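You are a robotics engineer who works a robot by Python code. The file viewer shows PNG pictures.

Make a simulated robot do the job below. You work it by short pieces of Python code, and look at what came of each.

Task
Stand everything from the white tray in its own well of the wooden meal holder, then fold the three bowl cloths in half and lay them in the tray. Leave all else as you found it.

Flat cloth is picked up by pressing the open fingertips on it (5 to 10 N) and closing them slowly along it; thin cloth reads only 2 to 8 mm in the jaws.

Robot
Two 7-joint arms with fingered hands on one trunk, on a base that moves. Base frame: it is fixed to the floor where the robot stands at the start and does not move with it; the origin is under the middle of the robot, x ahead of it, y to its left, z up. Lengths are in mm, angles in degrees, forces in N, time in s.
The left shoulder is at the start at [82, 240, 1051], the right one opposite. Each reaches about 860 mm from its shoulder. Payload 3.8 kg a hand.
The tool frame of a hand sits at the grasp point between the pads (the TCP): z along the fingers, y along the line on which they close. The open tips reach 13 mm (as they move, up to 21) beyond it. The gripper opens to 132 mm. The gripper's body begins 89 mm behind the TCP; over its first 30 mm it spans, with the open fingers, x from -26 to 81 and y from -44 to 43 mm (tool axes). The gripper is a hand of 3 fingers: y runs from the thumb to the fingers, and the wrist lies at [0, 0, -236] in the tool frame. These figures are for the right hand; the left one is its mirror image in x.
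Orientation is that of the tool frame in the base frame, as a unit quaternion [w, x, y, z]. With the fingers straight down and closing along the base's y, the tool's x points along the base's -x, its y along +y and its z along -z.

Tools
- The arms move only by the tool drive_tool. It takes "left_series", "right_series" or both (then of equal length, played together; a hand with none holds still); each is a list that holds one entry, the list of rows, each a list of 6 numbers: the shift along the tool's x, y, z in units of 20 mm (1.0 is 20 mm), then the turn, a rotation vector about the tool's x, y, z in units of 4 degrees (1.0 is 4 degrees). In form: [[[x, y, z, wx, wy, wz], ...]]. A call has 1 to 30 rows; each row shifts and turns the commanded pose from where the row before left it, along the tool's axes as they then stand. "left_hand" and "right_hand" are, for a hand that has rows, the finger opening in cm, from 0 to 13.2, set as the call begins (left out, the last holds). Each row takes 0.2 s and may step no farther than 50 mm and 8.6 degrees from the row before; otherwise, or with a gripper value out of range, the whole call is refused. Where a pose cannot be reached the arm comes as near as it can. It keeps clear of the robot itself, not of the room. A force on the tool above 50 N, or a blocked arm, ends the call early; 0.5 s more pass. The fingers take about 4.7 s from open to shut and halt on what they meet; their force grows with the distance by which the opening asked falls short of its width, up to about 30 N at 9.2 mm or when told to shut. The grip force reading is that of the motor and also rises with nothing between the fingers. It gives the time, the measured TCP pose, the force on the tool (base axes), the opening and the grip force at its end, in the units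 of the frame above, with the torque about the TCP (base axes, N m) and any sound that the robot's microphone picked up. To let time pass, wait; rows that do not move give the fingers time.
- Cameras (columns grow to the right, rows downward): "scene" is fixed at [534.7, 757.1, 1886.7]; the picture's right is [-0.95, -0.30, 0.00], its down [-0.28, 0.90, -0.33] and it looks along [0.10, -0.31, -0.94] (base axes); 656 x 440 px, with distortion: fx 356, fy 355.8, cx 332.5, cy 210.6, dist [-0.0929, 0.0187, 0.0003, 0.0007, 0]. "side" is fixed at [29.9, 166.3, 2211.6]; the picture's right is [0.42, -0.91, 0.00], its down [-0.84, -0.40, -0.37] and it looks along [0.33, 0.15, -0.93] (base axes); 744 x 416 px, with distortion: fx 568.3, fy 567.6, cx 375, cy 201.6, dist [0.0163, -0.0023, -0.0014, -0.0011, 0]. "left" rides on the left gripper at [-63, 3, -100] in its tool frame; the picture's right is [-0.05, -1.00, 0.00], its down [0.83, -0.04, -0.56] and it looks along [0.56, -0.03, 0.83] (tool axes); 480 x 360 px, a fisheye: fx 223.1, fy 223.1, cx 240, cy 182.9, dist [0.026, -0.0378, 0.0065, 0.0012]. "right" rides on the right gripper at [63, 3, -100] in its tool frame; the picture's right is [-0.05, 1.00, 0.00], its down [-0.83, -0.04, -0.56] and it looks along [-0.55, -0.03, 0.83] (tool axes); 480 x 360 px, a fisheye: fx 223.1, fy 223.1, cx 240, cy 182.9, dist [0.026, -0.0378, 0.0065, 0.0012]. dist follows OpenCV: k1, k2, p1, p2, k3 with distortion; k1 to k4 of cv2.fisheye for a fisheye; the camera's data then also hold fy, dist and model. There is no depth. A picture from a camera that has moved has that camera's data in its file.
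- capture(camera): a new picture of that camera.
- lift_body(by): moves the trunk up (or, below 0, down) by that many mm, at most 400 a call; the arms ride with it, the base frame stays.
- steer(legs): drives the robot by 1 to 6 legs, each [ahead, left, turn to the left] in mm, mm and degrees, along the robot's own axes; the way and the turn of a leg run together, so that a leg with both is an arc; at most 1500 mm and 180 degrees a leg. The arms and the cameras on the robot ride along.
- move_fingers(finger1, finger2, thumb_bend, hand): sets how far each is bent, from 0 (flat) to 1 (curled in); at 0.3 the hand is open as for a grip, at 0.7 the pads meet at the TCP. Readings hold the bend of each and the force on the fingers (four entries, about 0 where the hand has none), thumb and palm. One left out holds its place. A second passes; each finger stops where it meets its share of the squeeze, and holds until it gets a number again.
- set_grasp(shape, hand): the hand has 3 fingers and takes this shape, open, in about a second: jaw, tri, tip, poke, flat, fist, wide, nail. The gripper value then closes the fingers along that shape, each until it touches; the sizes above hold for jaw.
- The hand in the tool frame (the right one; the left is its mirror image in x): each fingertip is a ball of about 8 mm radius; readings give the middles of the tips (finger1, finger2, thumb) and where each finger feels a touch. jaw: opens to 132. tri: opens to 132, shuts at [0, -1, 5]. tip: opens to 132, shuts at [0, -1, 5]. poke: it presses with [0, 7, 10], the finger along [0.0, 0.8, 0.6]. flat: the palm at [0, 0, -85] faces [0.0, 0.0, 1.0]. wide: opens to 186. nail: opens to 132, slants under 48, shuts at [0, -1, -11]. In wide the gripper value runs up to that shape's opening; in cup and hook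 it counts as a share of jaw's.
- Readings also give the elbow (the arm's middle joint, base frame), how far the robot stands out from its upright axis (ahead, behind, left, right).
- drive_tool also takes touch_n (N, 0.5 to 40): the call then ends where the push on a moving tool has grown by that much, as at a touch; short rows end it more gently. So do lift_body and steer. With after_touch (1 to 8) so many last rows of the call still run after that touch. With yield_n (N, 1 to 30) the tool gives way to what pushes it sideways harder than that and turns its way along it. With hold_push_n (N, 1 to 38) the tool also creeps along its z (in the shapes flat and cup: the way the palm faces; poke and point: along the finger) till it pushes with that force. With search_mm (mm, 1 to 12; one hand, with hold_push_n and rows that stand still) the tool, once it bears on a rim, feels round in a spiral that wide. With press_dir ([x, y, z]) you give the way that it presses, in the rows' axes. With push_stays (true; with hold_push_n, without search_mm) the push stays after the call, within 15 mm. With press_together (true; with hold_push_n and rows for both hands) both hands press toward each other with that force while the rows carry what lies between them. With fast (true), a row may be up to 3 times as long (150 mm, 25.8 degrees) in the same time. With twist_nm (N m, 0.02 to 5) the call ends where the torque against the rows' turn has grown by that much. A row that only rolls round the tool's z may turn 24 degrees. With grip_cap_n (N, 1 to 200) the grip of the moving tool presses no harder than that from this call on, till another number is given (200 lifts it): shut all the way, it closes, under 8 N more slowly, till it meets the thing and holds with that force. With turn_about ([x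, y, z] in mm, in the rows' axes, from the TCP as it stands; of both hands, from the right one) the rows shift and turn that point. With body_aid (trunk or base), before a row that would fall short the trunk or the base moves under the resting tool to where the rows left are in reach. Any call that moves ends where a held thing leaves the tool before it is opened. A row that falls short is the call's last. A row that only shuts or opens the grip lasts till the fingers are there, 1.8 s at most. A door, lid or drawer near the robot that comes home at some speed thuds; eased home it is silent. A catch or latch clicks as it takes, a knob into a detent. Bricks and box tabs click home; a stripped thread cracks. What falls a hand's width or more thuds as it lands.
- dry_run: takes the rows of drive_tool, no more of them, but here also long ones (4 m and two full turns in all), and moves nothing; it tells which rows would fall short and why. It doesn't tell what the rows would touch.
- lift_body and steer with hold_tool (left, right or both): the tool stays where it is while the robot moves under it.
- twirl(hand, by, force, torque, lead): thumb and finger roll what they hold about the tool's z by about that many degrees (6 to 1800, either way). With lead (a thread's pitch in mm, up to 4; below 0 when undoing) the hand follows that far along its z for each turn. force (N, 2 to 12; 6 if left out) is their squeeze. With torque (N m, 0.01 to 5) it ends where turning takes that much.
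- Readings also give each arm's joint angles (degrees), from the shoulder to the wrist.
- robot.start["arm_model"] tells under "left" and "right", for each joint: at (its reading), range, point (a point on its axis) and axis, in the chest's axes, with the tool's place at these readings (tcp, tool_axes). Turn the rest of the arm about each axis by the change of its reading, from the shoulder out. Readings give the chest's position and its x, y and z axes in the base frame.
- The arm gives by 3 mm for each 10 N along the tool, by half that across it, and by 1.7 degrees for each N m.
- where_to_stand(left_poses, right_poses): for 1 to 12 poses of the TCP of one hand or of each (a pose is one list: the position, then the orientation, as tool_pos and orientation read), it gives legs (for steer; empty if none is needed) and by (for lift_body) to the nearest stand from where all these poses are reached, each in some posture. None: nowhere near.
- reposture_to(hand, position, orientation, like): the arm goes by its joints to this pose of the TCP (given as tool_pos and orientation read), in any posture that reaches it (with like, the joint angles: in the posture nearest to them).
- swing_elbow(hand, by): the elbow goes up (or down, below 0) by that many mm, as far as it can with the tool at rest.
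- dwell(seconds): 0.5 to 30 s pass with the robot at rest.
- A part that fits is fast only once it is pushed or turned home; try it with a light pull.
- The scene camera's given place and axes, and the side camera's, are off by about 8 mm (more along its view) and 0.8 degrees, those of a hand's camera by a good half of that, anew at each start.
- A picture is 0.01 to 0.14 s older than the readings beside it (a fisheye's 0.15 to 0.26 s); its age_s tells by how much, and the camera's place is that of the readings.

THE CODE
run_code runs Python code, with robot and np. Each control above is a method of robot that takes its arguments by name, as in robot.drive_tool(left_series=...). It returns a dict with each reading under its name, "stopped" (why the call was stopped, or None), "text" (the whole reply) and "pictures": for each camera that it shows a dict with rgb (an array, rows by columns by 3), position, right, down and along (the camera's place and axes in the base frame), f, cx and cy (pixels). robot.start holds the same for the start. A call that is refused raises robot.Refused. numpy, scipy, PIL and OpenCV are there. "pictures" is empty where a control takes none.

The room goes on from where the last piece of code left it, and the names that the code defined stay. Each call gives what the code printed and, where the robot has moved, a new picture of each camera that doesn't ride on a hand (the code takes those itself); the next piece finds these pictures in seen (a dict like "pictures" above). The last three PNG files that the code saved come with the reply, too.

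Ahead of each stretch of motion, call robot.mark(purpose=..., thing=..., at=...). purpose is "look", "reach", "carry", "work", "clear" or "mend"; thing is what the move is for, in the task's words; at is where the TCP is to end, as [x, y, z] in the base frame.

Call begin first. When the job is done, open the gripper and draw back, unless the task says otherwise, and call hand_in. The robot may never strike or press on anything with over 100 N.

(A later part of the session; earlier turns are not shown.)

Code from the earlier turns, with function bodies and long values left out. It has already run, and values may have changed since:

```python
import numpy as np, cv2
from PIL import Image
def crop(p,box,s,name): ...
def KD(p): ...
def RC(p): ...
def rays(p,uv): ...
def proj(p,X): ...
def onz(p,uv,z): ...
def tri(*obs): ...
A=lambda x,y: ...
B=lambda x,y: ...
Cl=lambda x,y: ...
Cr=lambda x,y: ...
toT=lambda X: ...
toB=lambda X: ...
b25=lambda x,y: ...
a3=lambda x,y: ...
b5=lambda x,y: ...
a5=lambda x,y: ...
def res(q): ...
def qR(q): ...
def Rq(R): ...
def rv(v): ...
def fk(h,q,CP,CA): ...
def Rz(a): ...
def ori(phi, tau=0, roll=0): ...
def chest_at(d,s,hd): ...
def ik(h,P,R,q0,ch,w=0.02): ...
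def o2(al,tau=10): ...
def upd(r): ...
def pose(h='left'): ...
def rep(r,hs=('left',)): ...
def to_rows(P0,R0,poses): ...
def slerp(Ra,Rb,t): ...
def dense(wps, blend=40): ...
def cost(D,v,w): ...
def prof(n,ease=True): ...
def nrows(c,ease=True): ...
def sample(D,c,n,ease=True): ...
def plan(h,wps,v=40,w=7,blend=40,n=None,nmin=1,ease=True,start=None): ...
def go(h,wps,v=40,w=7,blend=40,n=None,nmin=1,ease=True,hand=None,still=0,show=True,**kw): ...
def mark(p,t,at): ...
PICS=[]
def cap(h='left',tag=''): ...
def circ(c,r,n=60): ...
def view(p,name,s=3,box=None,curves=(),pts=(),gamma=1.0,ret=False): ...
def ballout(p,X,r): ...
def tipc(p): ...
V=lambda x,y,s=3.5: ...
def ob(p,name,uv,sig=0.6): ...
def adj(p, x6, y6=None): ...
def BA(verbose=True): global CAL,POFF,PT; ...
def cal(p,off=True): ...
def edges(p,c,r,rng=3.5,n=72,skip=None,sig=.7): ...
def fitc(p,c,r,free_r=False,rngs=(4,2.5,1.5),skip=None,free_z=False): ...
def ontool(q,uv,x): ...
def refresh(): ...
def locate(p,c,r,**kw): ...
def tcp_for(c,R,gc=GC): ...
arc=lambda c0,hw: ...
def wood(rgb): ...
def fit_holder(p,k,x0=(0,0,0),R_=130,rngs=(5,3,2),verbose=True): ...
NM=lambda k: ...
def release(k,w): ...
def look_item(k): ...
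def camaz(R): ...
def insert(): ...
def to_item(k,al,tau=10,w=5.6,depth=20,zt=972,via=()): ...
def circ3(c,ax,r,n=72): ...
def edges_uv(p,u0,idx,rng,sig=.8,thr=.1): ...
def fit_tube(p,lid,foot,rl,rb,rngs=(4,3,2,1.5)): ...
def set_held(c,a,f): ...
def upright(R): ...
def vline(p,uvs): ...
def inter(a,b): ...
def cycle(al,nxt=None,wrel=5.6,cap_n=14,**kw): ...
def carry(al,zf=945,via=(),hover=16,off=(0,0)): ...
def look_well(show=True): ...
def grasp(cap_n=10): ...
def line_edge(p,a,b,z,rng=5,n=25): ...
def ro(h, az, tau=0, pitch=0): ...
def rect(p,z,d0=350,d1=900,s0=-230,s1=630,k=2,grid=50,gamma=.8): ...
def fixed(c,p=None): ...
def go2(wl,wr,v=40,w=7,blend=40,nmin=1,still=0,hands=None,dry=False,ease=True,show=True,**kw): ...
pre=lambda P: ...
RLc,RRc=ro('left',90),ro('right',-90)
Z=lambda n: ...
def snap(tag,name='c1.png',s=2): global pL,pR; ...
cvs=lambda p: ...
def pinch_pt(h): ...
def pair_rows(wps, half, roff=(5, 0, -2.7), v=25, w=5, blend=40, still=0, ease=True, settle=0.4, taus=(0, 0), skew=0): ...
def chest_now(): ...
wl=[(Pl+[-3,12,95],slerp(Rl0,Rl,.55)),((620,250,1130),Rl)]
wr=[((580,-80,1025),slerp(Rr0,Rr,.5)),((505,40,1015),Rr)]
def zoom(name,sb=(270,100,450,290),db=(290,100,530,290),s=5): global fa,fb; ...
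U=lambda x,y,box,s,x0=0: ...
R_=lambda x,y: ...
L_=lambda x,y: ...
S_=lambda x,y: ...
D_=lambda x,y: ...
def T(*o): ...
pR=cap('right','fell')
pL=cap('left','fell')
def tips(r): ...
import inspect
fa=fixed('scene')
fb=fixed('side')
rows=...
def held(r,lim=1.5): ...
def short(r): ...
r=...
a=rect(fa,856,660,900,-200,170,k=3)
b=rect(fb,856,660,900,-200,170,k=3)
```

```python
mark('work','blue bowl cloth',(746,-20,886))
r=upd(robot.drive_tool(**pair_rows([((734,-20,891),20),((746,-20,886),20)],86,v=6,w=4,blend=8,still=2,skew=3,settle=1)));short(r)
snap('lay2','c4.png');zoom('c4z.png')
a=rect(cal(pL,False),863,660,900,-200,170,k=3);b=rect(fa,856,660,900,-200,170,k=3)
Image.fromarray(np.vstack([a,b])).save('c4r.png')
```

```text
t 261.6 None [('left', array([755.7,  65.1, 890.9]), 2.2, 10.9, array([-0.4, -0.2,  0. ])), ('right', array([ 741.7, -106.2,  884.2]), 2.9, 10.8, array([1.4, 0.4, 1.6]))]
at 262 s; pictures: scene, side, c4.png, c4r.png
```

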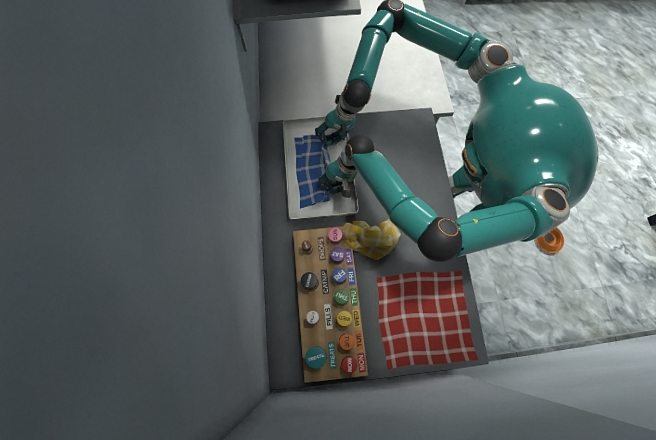

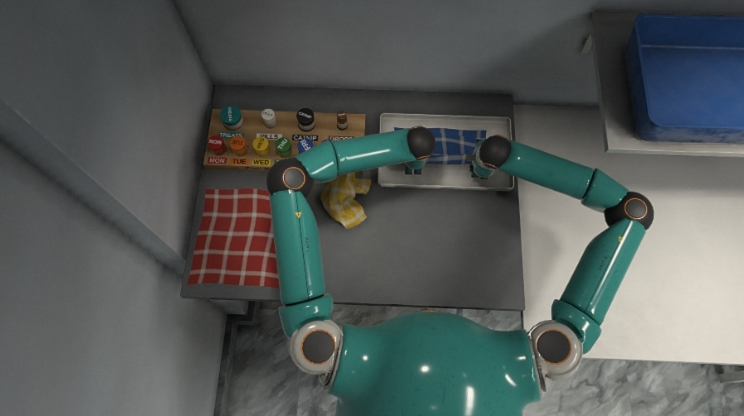

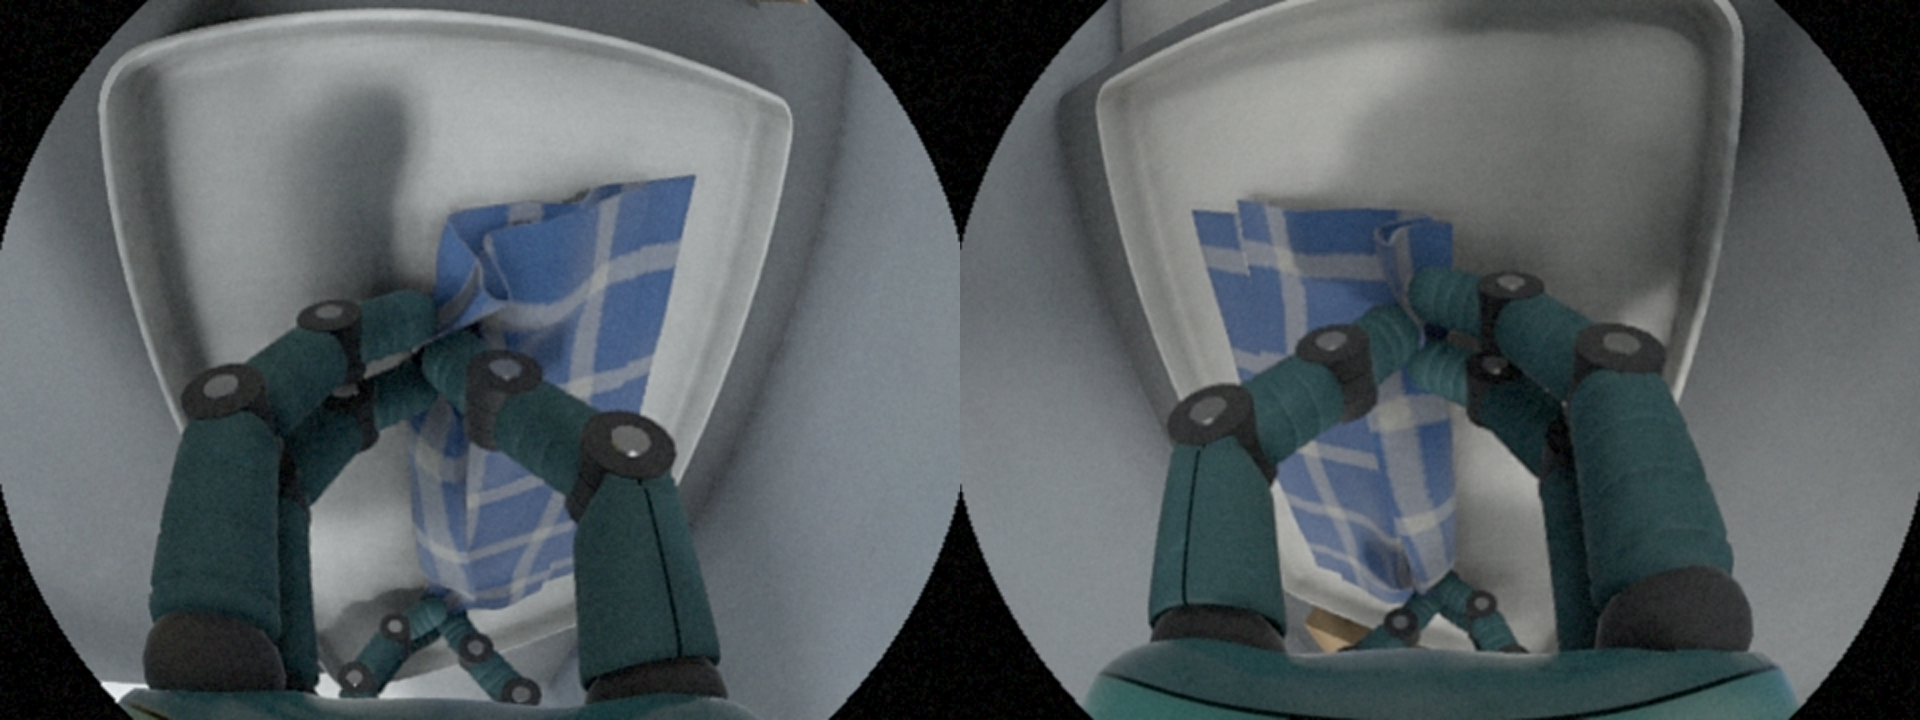

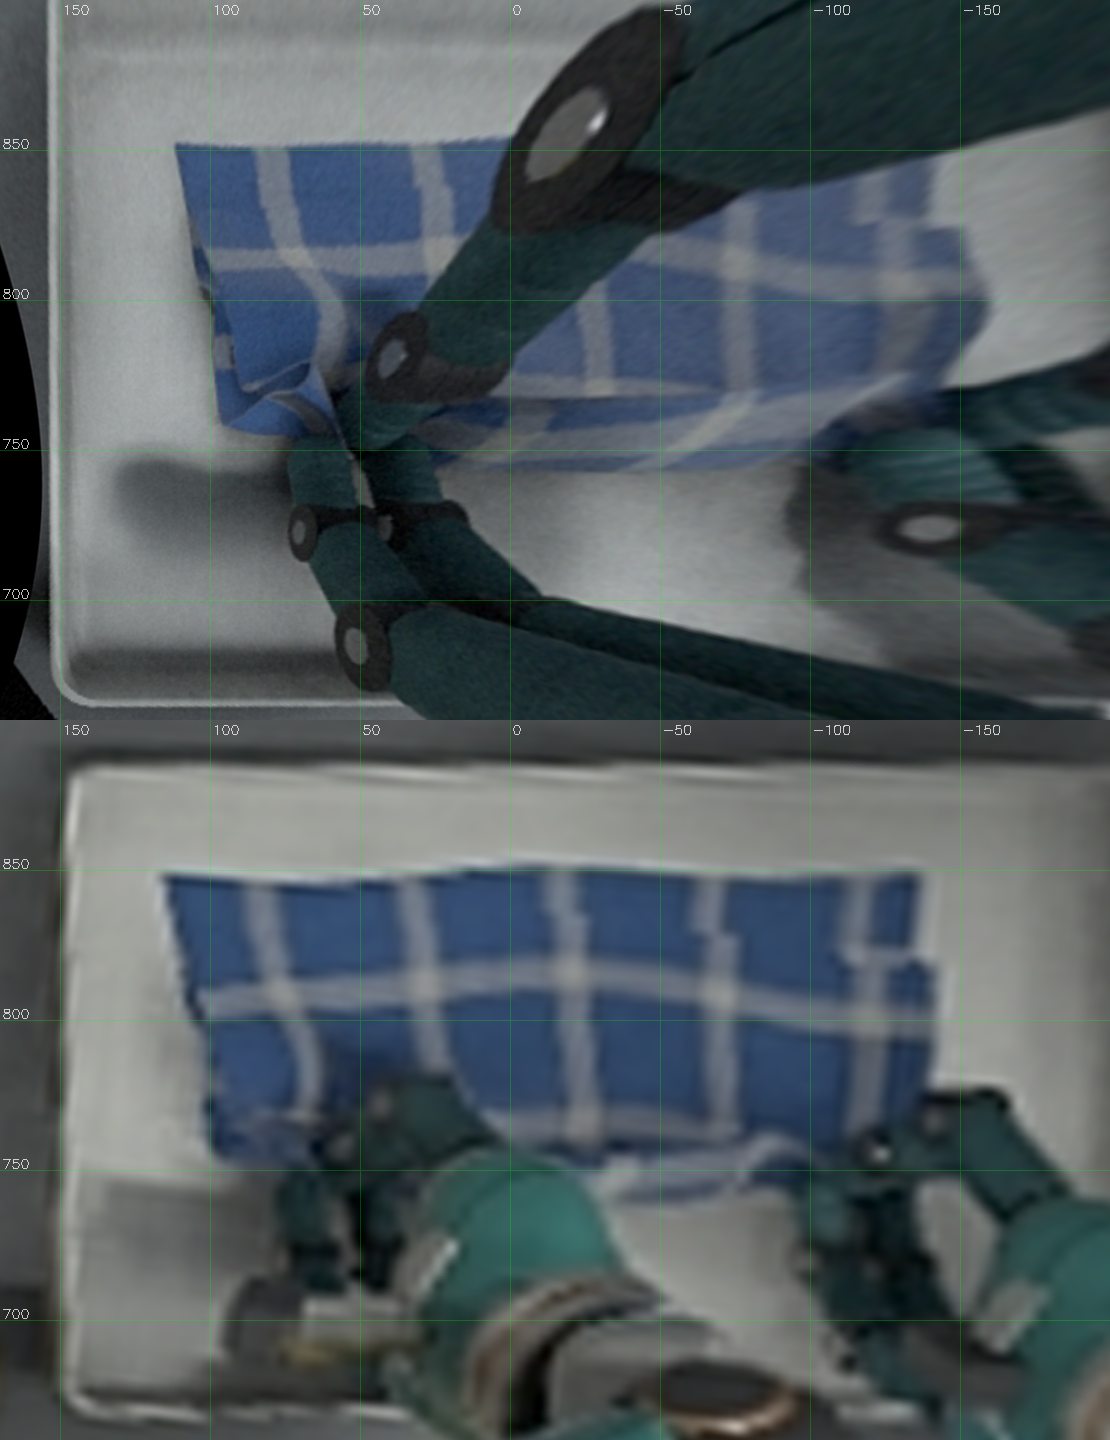

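```python
Image.fromarray(np.hstack([view(pL,'',7,box=(170,110,290,240),gamma=.55,ret=True),view(pR,'',7,box=(170,100,290,230),gamma=.55,ret=True)])).save('c5.png')
tips(r)
```

```text
left 2.2 10.9 [[-11.4, 14.9, 4.0], [12.2, 13.6, 4.7], [0.4, 1.8, 1.8]] [0.66, 0.67, 0.7]
   right 2.9 10.8 [[12.0, 1.9, 3.1], [-12.0, -1.0, 4.0], [0.3, -12.2, 2.1]] [0.73, 0.73, 0.66]
at 262 s; pictures: c5.png
```

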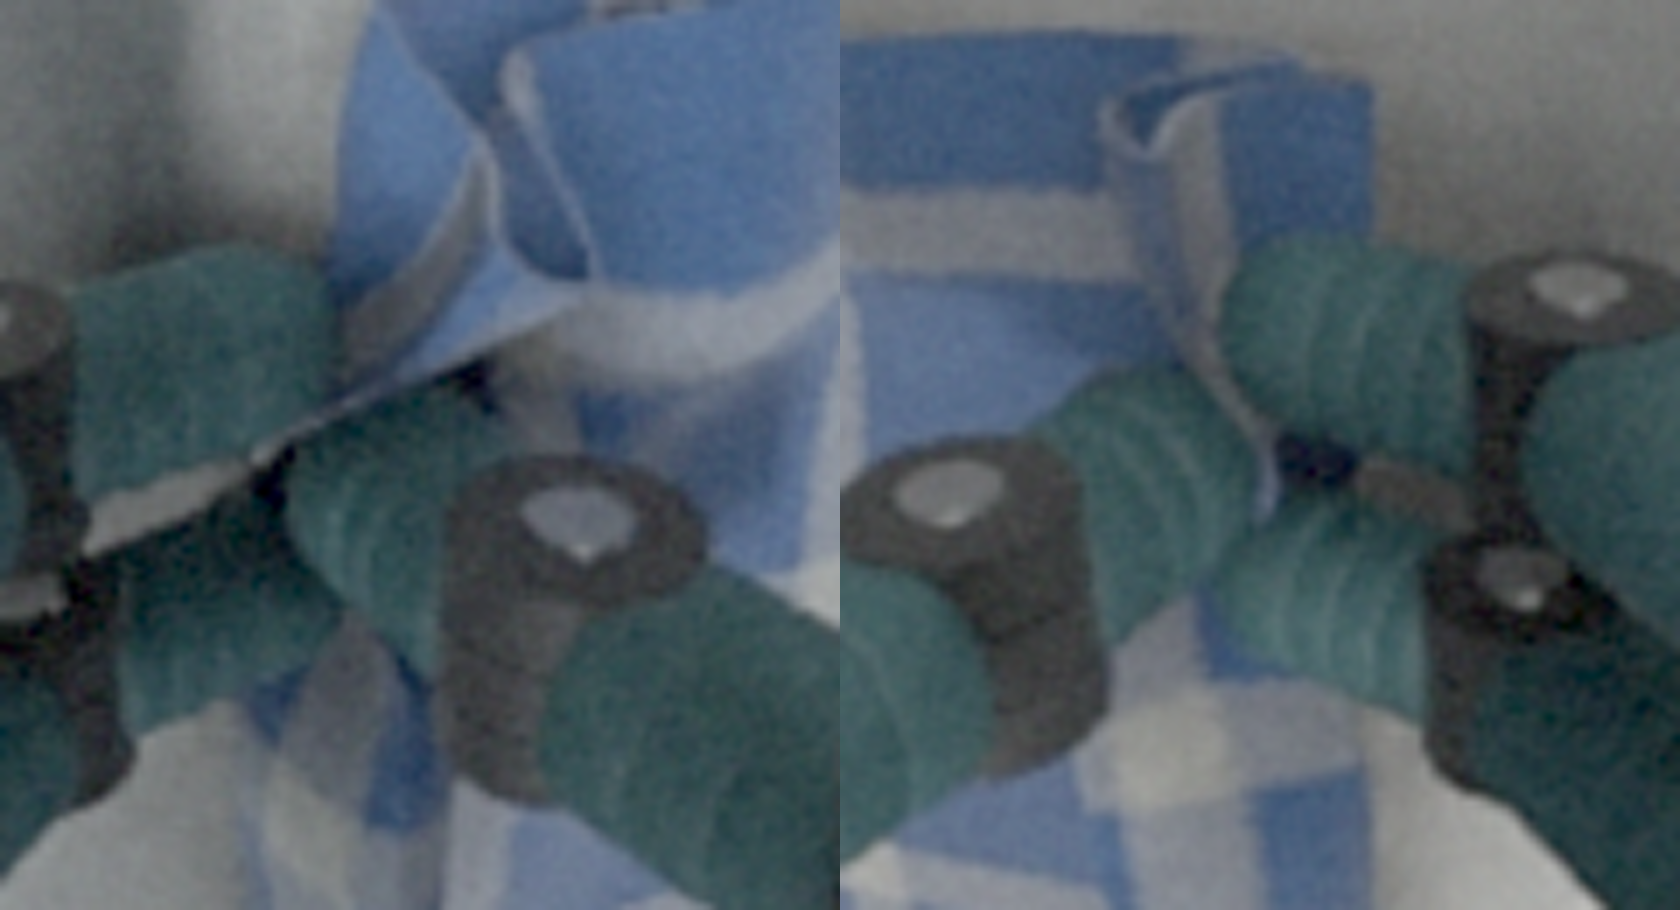

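```python
mark('mend','blue bowl cloth',(851,-20,988))
r=upd(robot.drive_tool(**pair_rows([((775,-20,935),26),((830,-20,988),36),((853,-20,990),38)],86,v=22,w=5,blend=20,skew=0)));short(r)
if held(r,1.0):
    mark('work','blue bowl cloth',(746,-20,886))
    r=upd(robot.drive_tool(**pair_rows([((853,-20,966),38),((746,-20,886),20)],86,v=13,w=4,blend=10,still=2)));short(r)
snap('lay3','c6.png');zoom('c6z.png')
a=rect(cal(pL,False),863,660,900,-200,170,k=3);b=rect(fa,856,660,900,-200,170,k=3)
Image.fromarray(np.vstack([a,b])).save('c6r.png')
```

```text
t 263.9 None [('left', array([857. ,  66.5, 997.8]), 2.2, 11.3, array([ 0.2, -0.1, -0.3])), ('right', array([ 851.3, -105.6,  986.2]), 2.9, 11.0, array([ 0.3,  0.2, -0.1]))]
t 267.6 None [('left', array([752.7,  66.7, 891.1]), 2.2, 10.4, array([ 0. ,  0.3, -0.2])), ('right', array([ 744.4, -107.3,  883.7]), 2.9, 11.0, array([-0.2,  0.1,  0.3]))]
at 268 s; pictures: scene, side, c6.png, c6r.png
```

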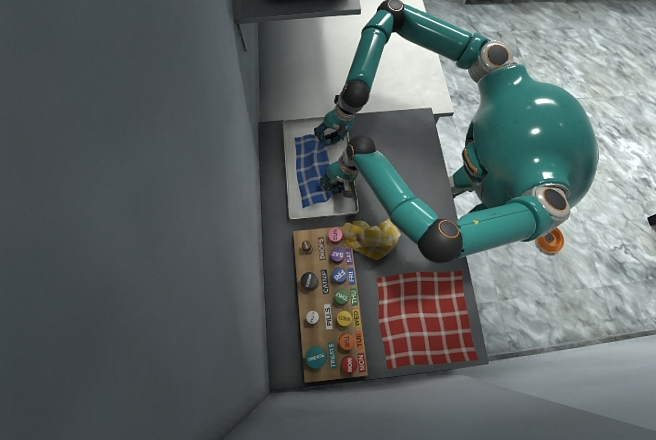

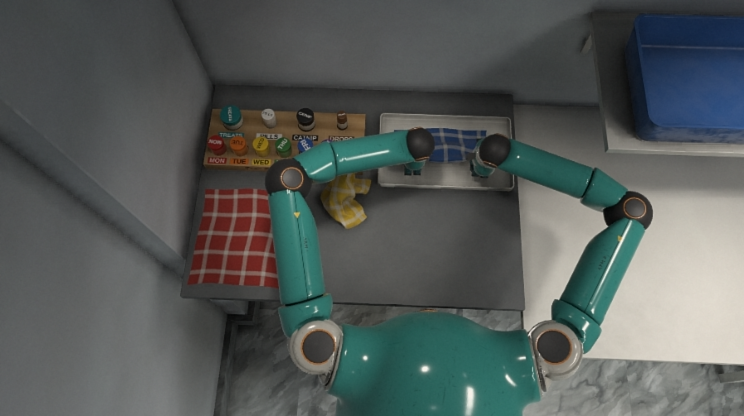

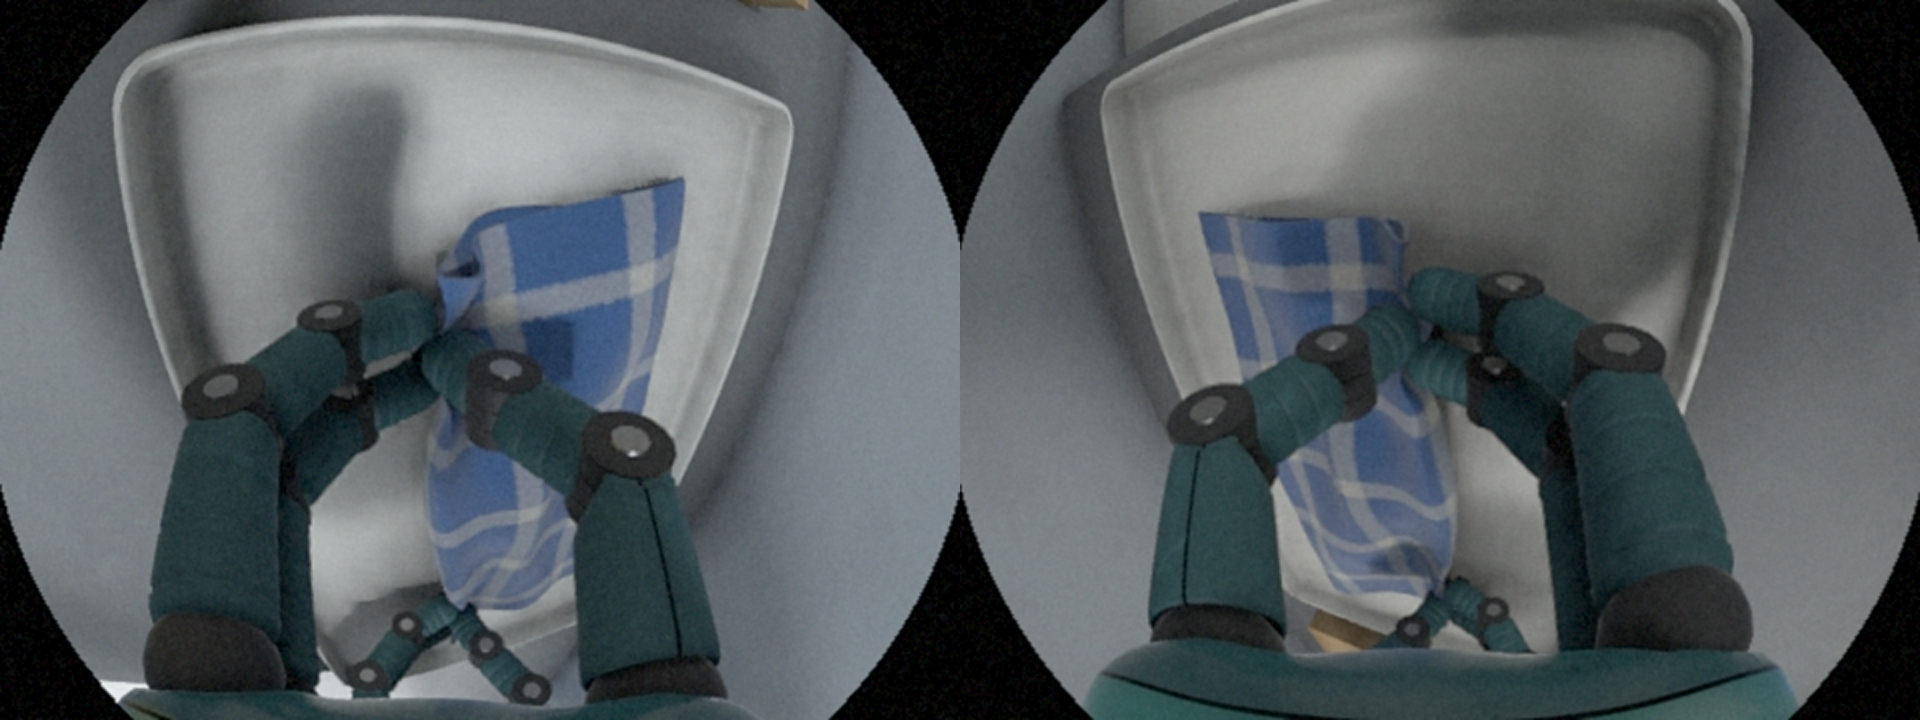

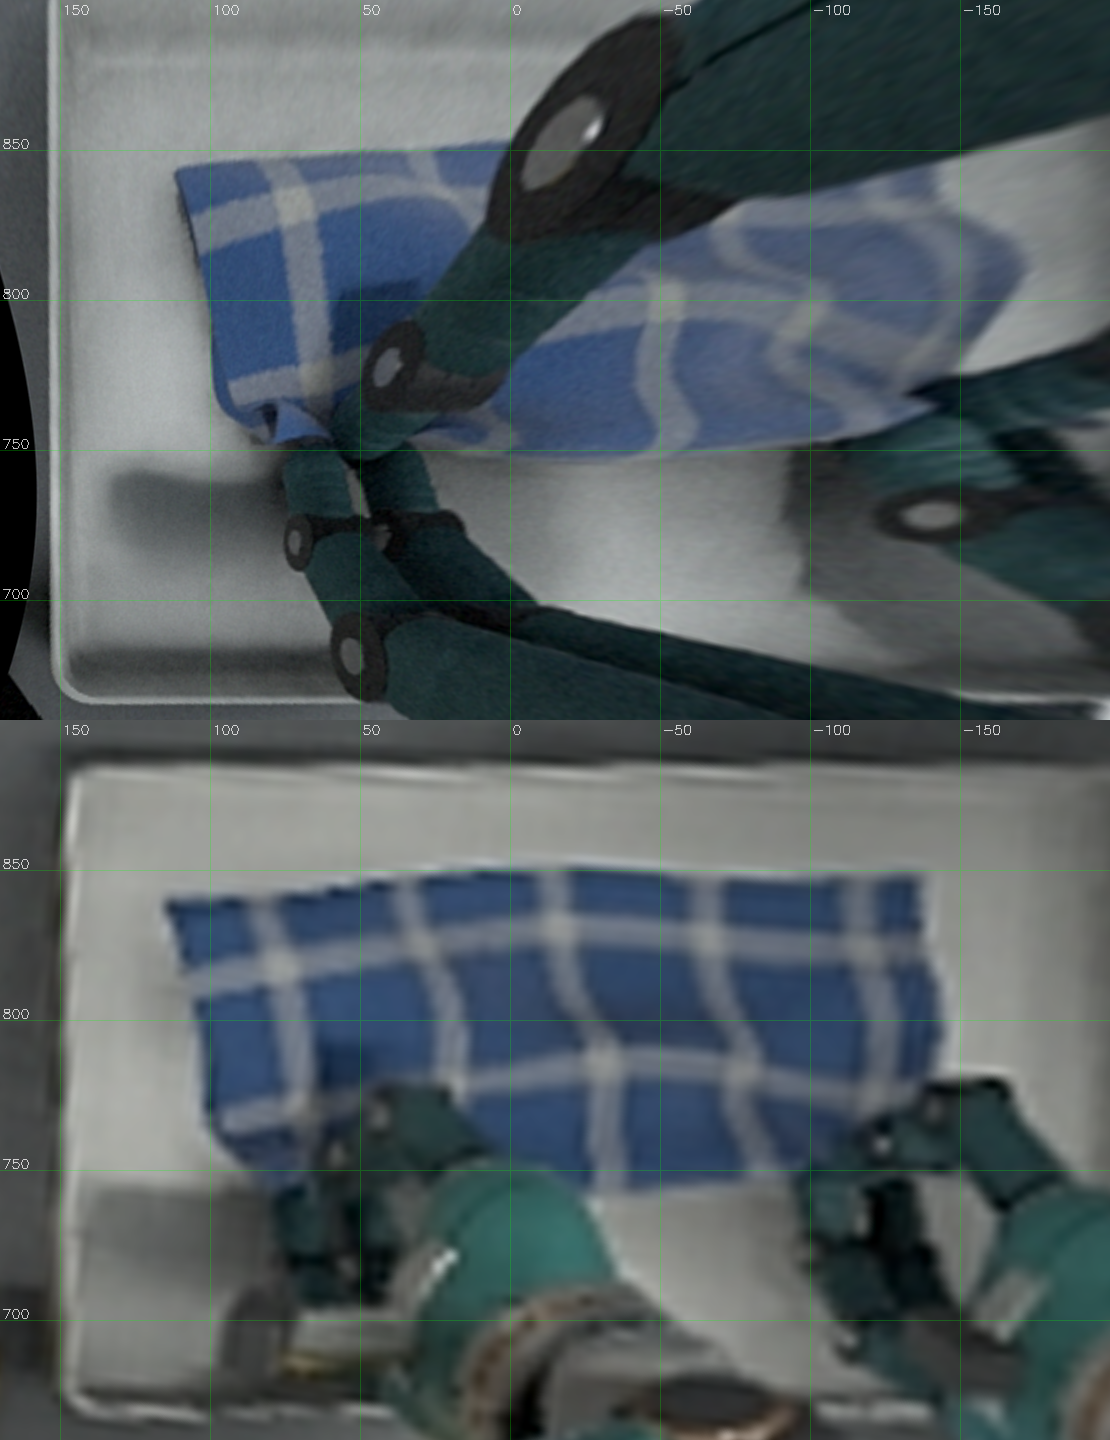

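```python
A=[fixed('scene') for i in range(6)];B=[fixed('side') for i in range(6)]
def avg(L):
    p=dict(L[0]);p['rgb']=np.mean([x['rgb'].astype(float) for x in L],0).astype(np.uint8);return p
fa=avg(A);fb=avg(B)
a=rect(fa,865,490,790,110,370,k=3.5,gamma=.6);b=rect(fb,865,490,790,110,370,k=3.5,gamma=.6)
Image.fromarray(np.hstack([a,b])).save('c7.png')
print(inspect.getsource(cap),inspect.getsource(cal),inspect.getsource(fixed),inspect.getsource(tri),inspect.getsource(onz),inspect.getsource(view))
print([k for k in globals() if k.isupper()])
```

```text
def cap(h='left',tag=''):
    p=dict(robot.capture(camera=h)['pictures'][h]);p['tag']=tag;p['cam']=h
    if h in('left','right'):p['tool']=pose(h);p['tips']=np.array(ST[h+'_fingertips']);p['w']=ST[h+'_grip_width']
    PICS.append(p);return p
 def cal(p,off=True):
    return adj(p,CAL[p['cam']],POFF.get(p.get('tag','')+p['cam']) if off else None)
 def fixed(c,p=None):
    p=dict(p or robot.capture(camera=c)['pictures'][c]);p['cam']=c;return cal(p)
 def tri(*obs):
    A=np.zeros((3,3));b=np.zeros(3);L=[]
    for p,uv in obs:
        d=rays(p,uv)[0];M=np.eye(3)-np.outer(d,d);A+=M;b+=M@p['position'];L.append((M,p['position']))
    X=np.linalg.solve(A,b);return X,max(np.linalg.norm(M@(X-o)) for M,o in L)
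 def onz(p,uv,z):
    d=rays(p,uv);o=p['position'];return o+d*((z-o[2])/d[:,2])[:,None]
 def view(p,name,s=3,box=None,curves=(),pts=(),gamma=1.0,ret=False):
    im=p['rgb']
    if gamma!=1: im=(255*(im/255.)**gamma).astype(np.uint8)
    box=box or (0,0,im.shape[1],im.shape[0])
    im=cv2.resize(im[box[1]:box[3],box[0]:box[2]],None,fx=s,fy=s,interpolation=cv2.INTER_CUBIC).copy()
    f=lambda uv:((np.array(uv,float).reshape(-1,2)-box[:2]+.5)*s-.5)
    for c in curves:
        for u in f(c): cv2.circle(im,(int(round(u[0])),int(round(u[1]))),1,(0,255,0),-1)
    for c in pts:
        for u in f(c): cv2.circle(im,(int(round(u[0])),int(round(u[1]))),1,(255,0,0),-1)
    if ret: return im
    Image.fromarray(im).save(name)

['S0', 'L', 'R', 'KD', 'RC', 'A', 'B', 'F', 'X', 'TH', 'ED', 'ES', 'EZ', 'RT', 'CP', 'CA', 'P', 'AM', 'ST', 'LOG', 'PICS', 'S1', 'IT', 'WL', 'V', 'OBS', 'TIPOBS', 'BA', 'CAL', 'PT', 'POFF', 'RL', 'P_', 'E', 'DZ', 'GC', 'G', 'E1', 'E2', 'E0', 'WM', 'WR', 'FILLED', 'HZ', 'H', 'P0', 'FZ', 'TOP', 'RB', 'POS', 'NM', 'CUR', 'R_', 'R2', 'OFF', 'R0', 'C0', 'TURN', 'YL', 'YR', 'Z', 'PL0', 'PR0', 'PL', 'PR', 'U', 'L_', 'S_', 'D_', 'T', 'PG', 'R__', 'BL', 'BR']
at 268 s; pictures: c7.png
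```

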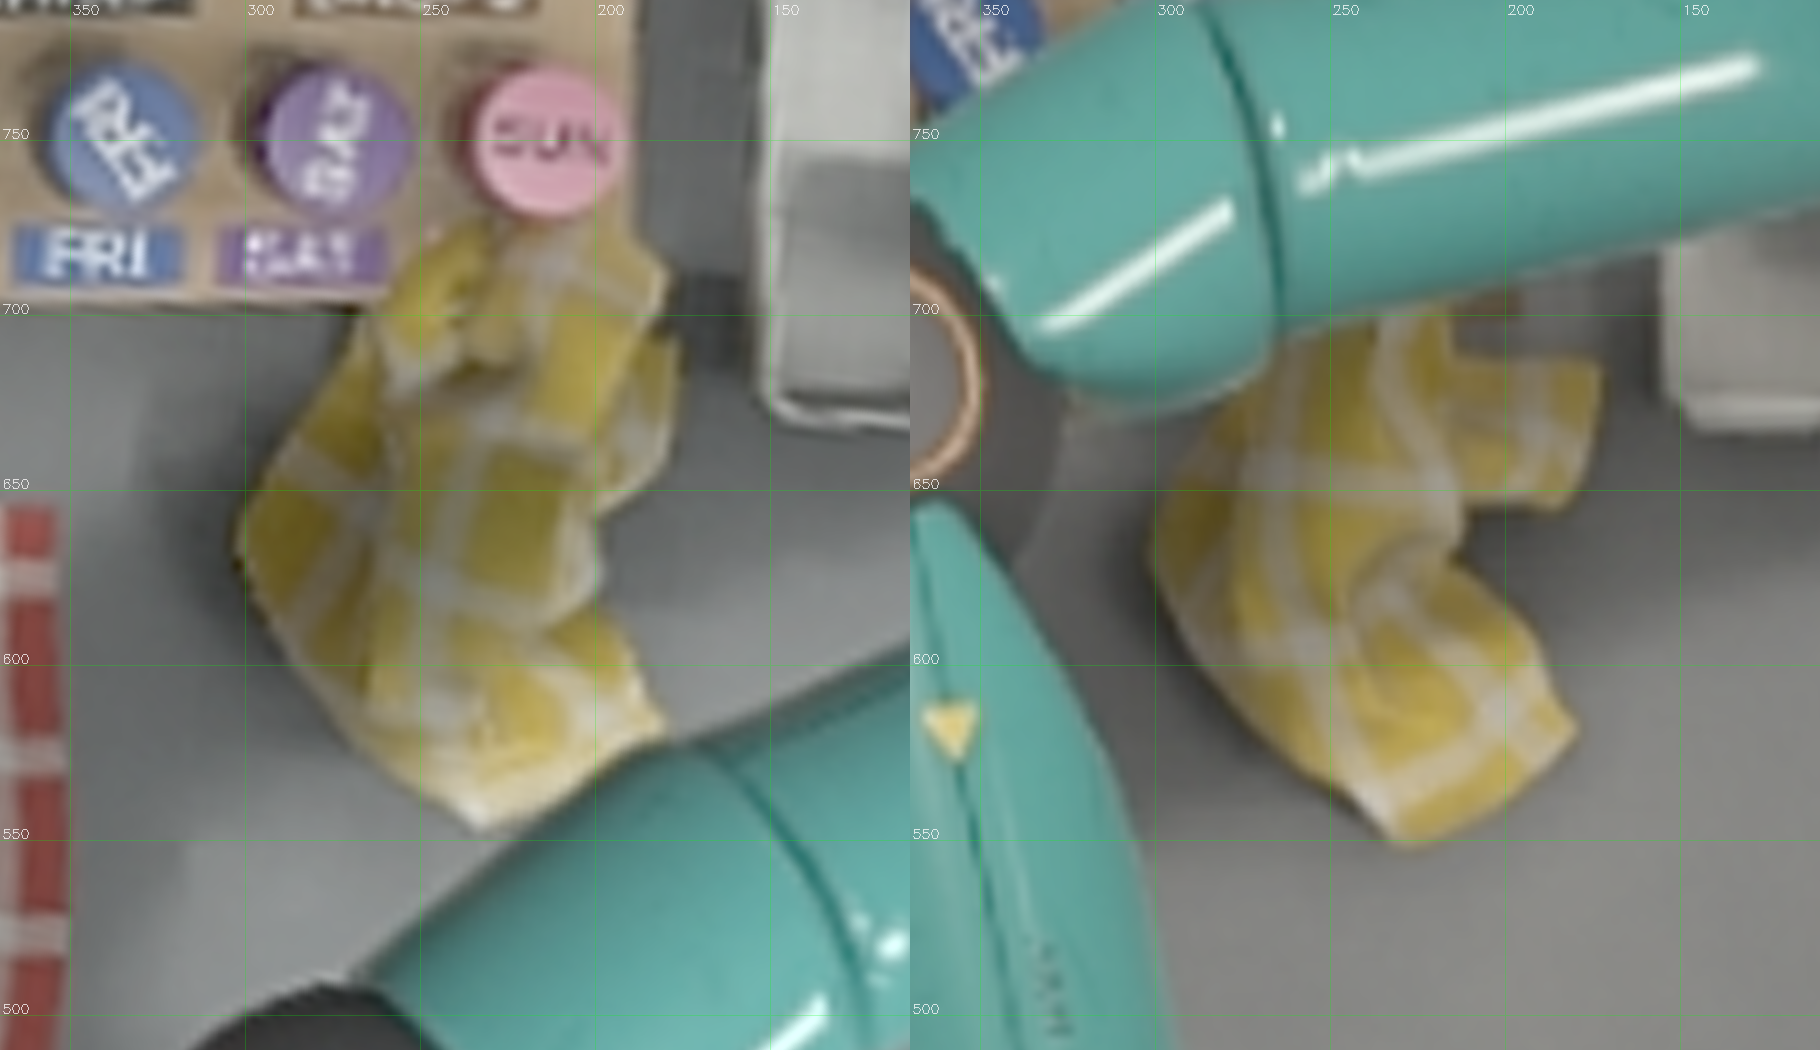

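```python
mark('work','blue bowl cloth',(734,-20,885))
r=upd(robot.drive_tool(**pair_rows([((734,-20,885),20)],88,v=6,w=4,settle=1)));short(r)
def release_rows(h,nxt,up=45,v=35,w=7,still=3):
    P,R=pose(h);return [(toT(P-R[:,2]*up),R)]+nxt
mark('clear','blue bowl cloth',(620,110,1000))
r=upd(robot.drive_tool(left_series=[Z(3)],right_series=[Z(3)],left_hand=2.6,right_hand=2.6,grip_cap_n=200));short(r)
wl=release_rows('left',[((690,90,985),ro('left',90,0,10)),((615,205,1005),RLc)])
wr=release_rows('right',[((690,-80,975),ro('right',-90,0,10)),((610,40,975),RRc)])
mark('reach','yellow bowl cloth',(615,205,1005))
r=go2(wl,wr,v=32,w=6,blend=30,still=2,hands=4.5)
snap('y0','c8.png');zoom('c8z.png')
```

```text
t 268.7 None [('left', array([740.3,  67.9, 891.3]), 2.2, 10.7, array([ 0.7, -0.1,  0. ])), ('right', array([ 732.3, -108.2,  882.6]), 2.9, 11.1, array([0.4, 0. , 0.1]))]
Traceback (most recent call last):
  File "code82", line 6, in <module>
    r=upd(robot.drive_tool(left_series=[Z(3)],right_series=[Z(3)],left_hand=2.6,right_hand=2.6,grip_cap_n=200));short(r)
          ~~~~~~~~~~~~~~~~^^^^^^^^^^^^^^^^^^^^^^^^^^^^^^^^^^^^^^^^^^^^^^^^^^^^^^^^^^^^^^^^^^^^^^^^^^^^^^^^^^^^
Refused: a row must be a list of 6 entries
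at 269 s; pictures: scene, side
```

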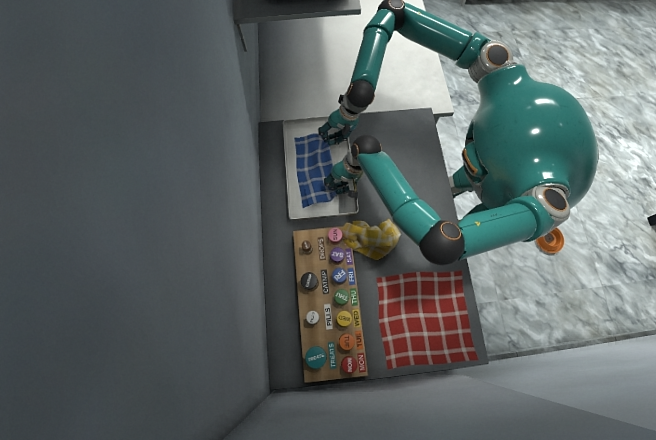

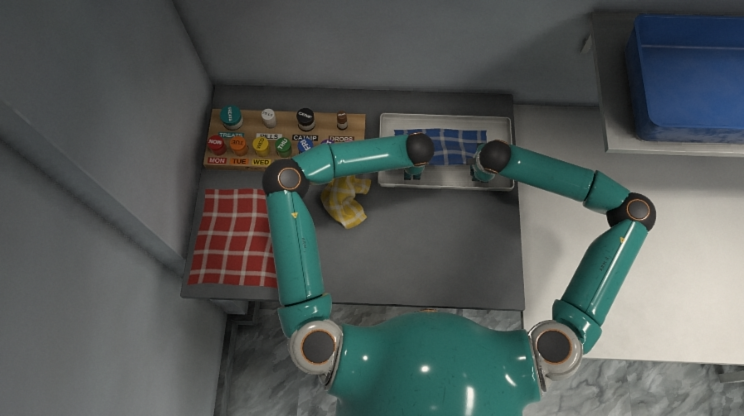

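```python
r=upd(robot.drive_tool(left_series=Z(3),right_series=Z(3),left_hand=2.6,right_hand=2.6,grip_cap_n=200));short(r)
wl=release_rows('left',[((690,90,985),ro('left',90,0,10)),((615,205,1005),RLc)])
wr=release_rows('right',[((690,-80,975),ro('right',-90,0,10)),((610,40,975),RRc)])
mark('reach','yellow bowl cloth',(615,205,1005))
r=go2(wl,wr,v=32,w=6,blend=30,still=2,hands=4.5)
snap('y0','c8.png');zoom('c8z.png')
```

```text
t 270.4 None [('left', array([740.3,  67.8, 891.2]), 26.9, 0.1, array([ 0.7,  0. , -0.1])), ('right', array([ 732.7, -108. ,  884.1]), 26.2, 0.2, array([ 1.8, -0. ,  2.4]))]
t 272.9 stopped: None chest [170.3, 103.1, 1063.6] {}
  left T [ 615.9  205.1 1005. ] z-axis [  -0.2   -0.1 -100. ] camaz 89.7 F [-0.   0.2 -0.3] w 45.4 gf 0.0 [0.0, 0.0, 0.2, 0.1, 0.0, 0.0] 
    elbow [ 457.   457.4 1217.8] q [140.8, 74.1, -89.1, 108.2, -63.2, 92.0, 62.8]
  right T [609.2  39.8 974.4] z-axis [  -0.2   -0.1 -100. ] camaz -89.8 F [ 0.2  0.  -0.1] w 45.8 gf 0.2 [0.0, 0.0, 0.0, 0.0, 0.0, 0.1] 
    elbow [ 551.4 -249.5 1167. ] q [129.5, 42.1, -71.5, 95.8, 106.7, -96.9, -95.9]
at 273 s; pictures: scene, side, c8.png
```

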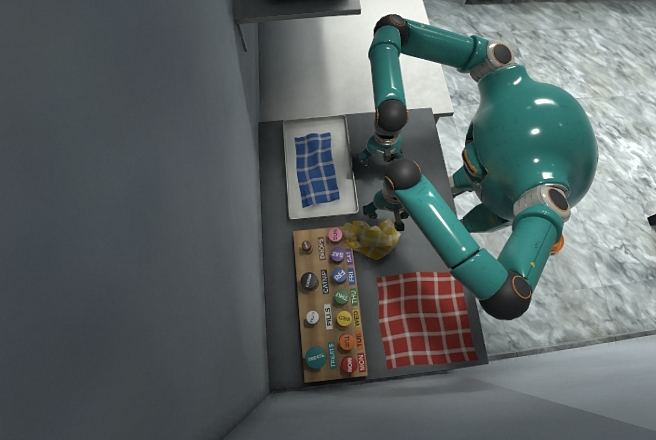

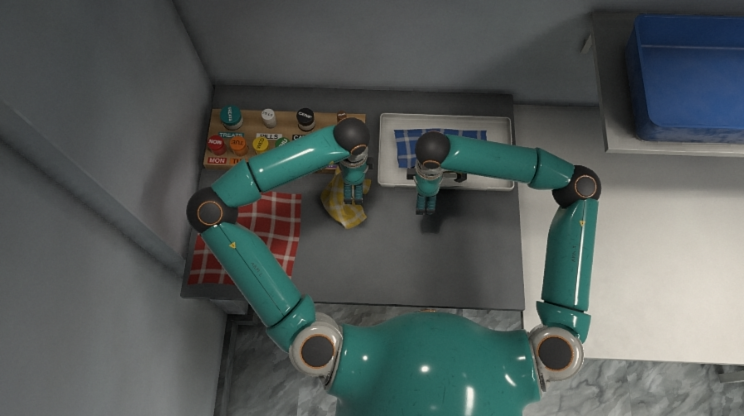

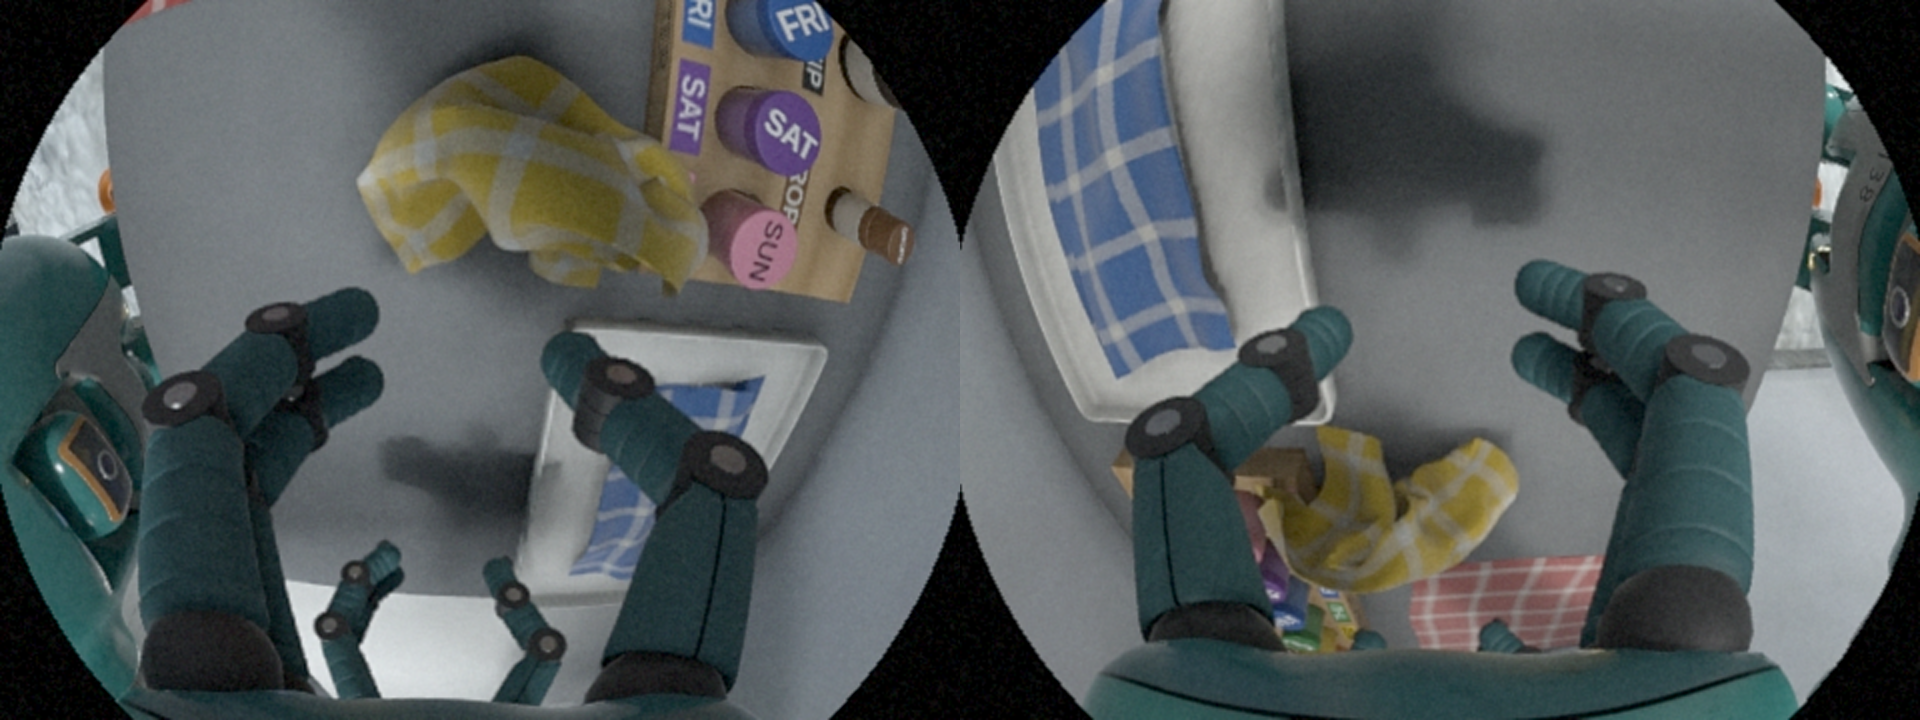

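```python
def mcap(h,tag='',n=6):
    L=[cap(h,tag) for i in range(n)];del PICS[-n:];p=avg(L);PICS.append(p);return p
def mfix(c,n=6): return avg([fixed(c) for i in range(n)])
def boost(im,g=.75,sat=1.3):
    x=(im/255.)**g;m=x.mean(2,keepdims=True);x=m+(x-m)*sat;x=x+.8*(x-cv2.GaussianBlur(x,(0,0),6));return (255*np.clip(x,0,1)).astype(np.uint8)
def zv(p,box,s,pts=(),tick=10):
    im=boost(view(p,'',s,box=box,pts=pts,ret=True)).copy()
    for x in range(-(-box[0]//tick)*tick,box[2],tick):
        c=int((x-box[0]+.5)*s);cv2.line(im,(c,0),(c,8),(255,255,255),1)
        if x%(2*tick)==0:cv2.putText(im,str(x),(c+2,20),0,.45,(255,255,255),1)
    for y in range(-(-box[1]//tick)*tick,box[3],tick):
        c=int((y-box[1]+.5)*s);cv2.line(im,(0,c),(8,c),(255,255,255),1)
        if y%(2*tick)==0:cv2.putText(im,str(y),(10,c+4),0,.45,(255,255,255),1)
    return im
yL=mcap('left','y0');yR=mcap('right','y0');fa=mfix('scene');fb=mfix('side')
Image.fromarray(zv(yL,(170,15,380,165),8)).save('c9.png')
Image.fromarray(zv(yR,(135,200,295,310),10)).save('c10.png')
Image.fromarray(np.hstack([zv(fa,(330,205,410,275),11),zv(fb,(305,165,385,235),11)])).save('c11.png')
```

```text
at 273 s; pictures: c9.png, c10.png, c11.png
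```

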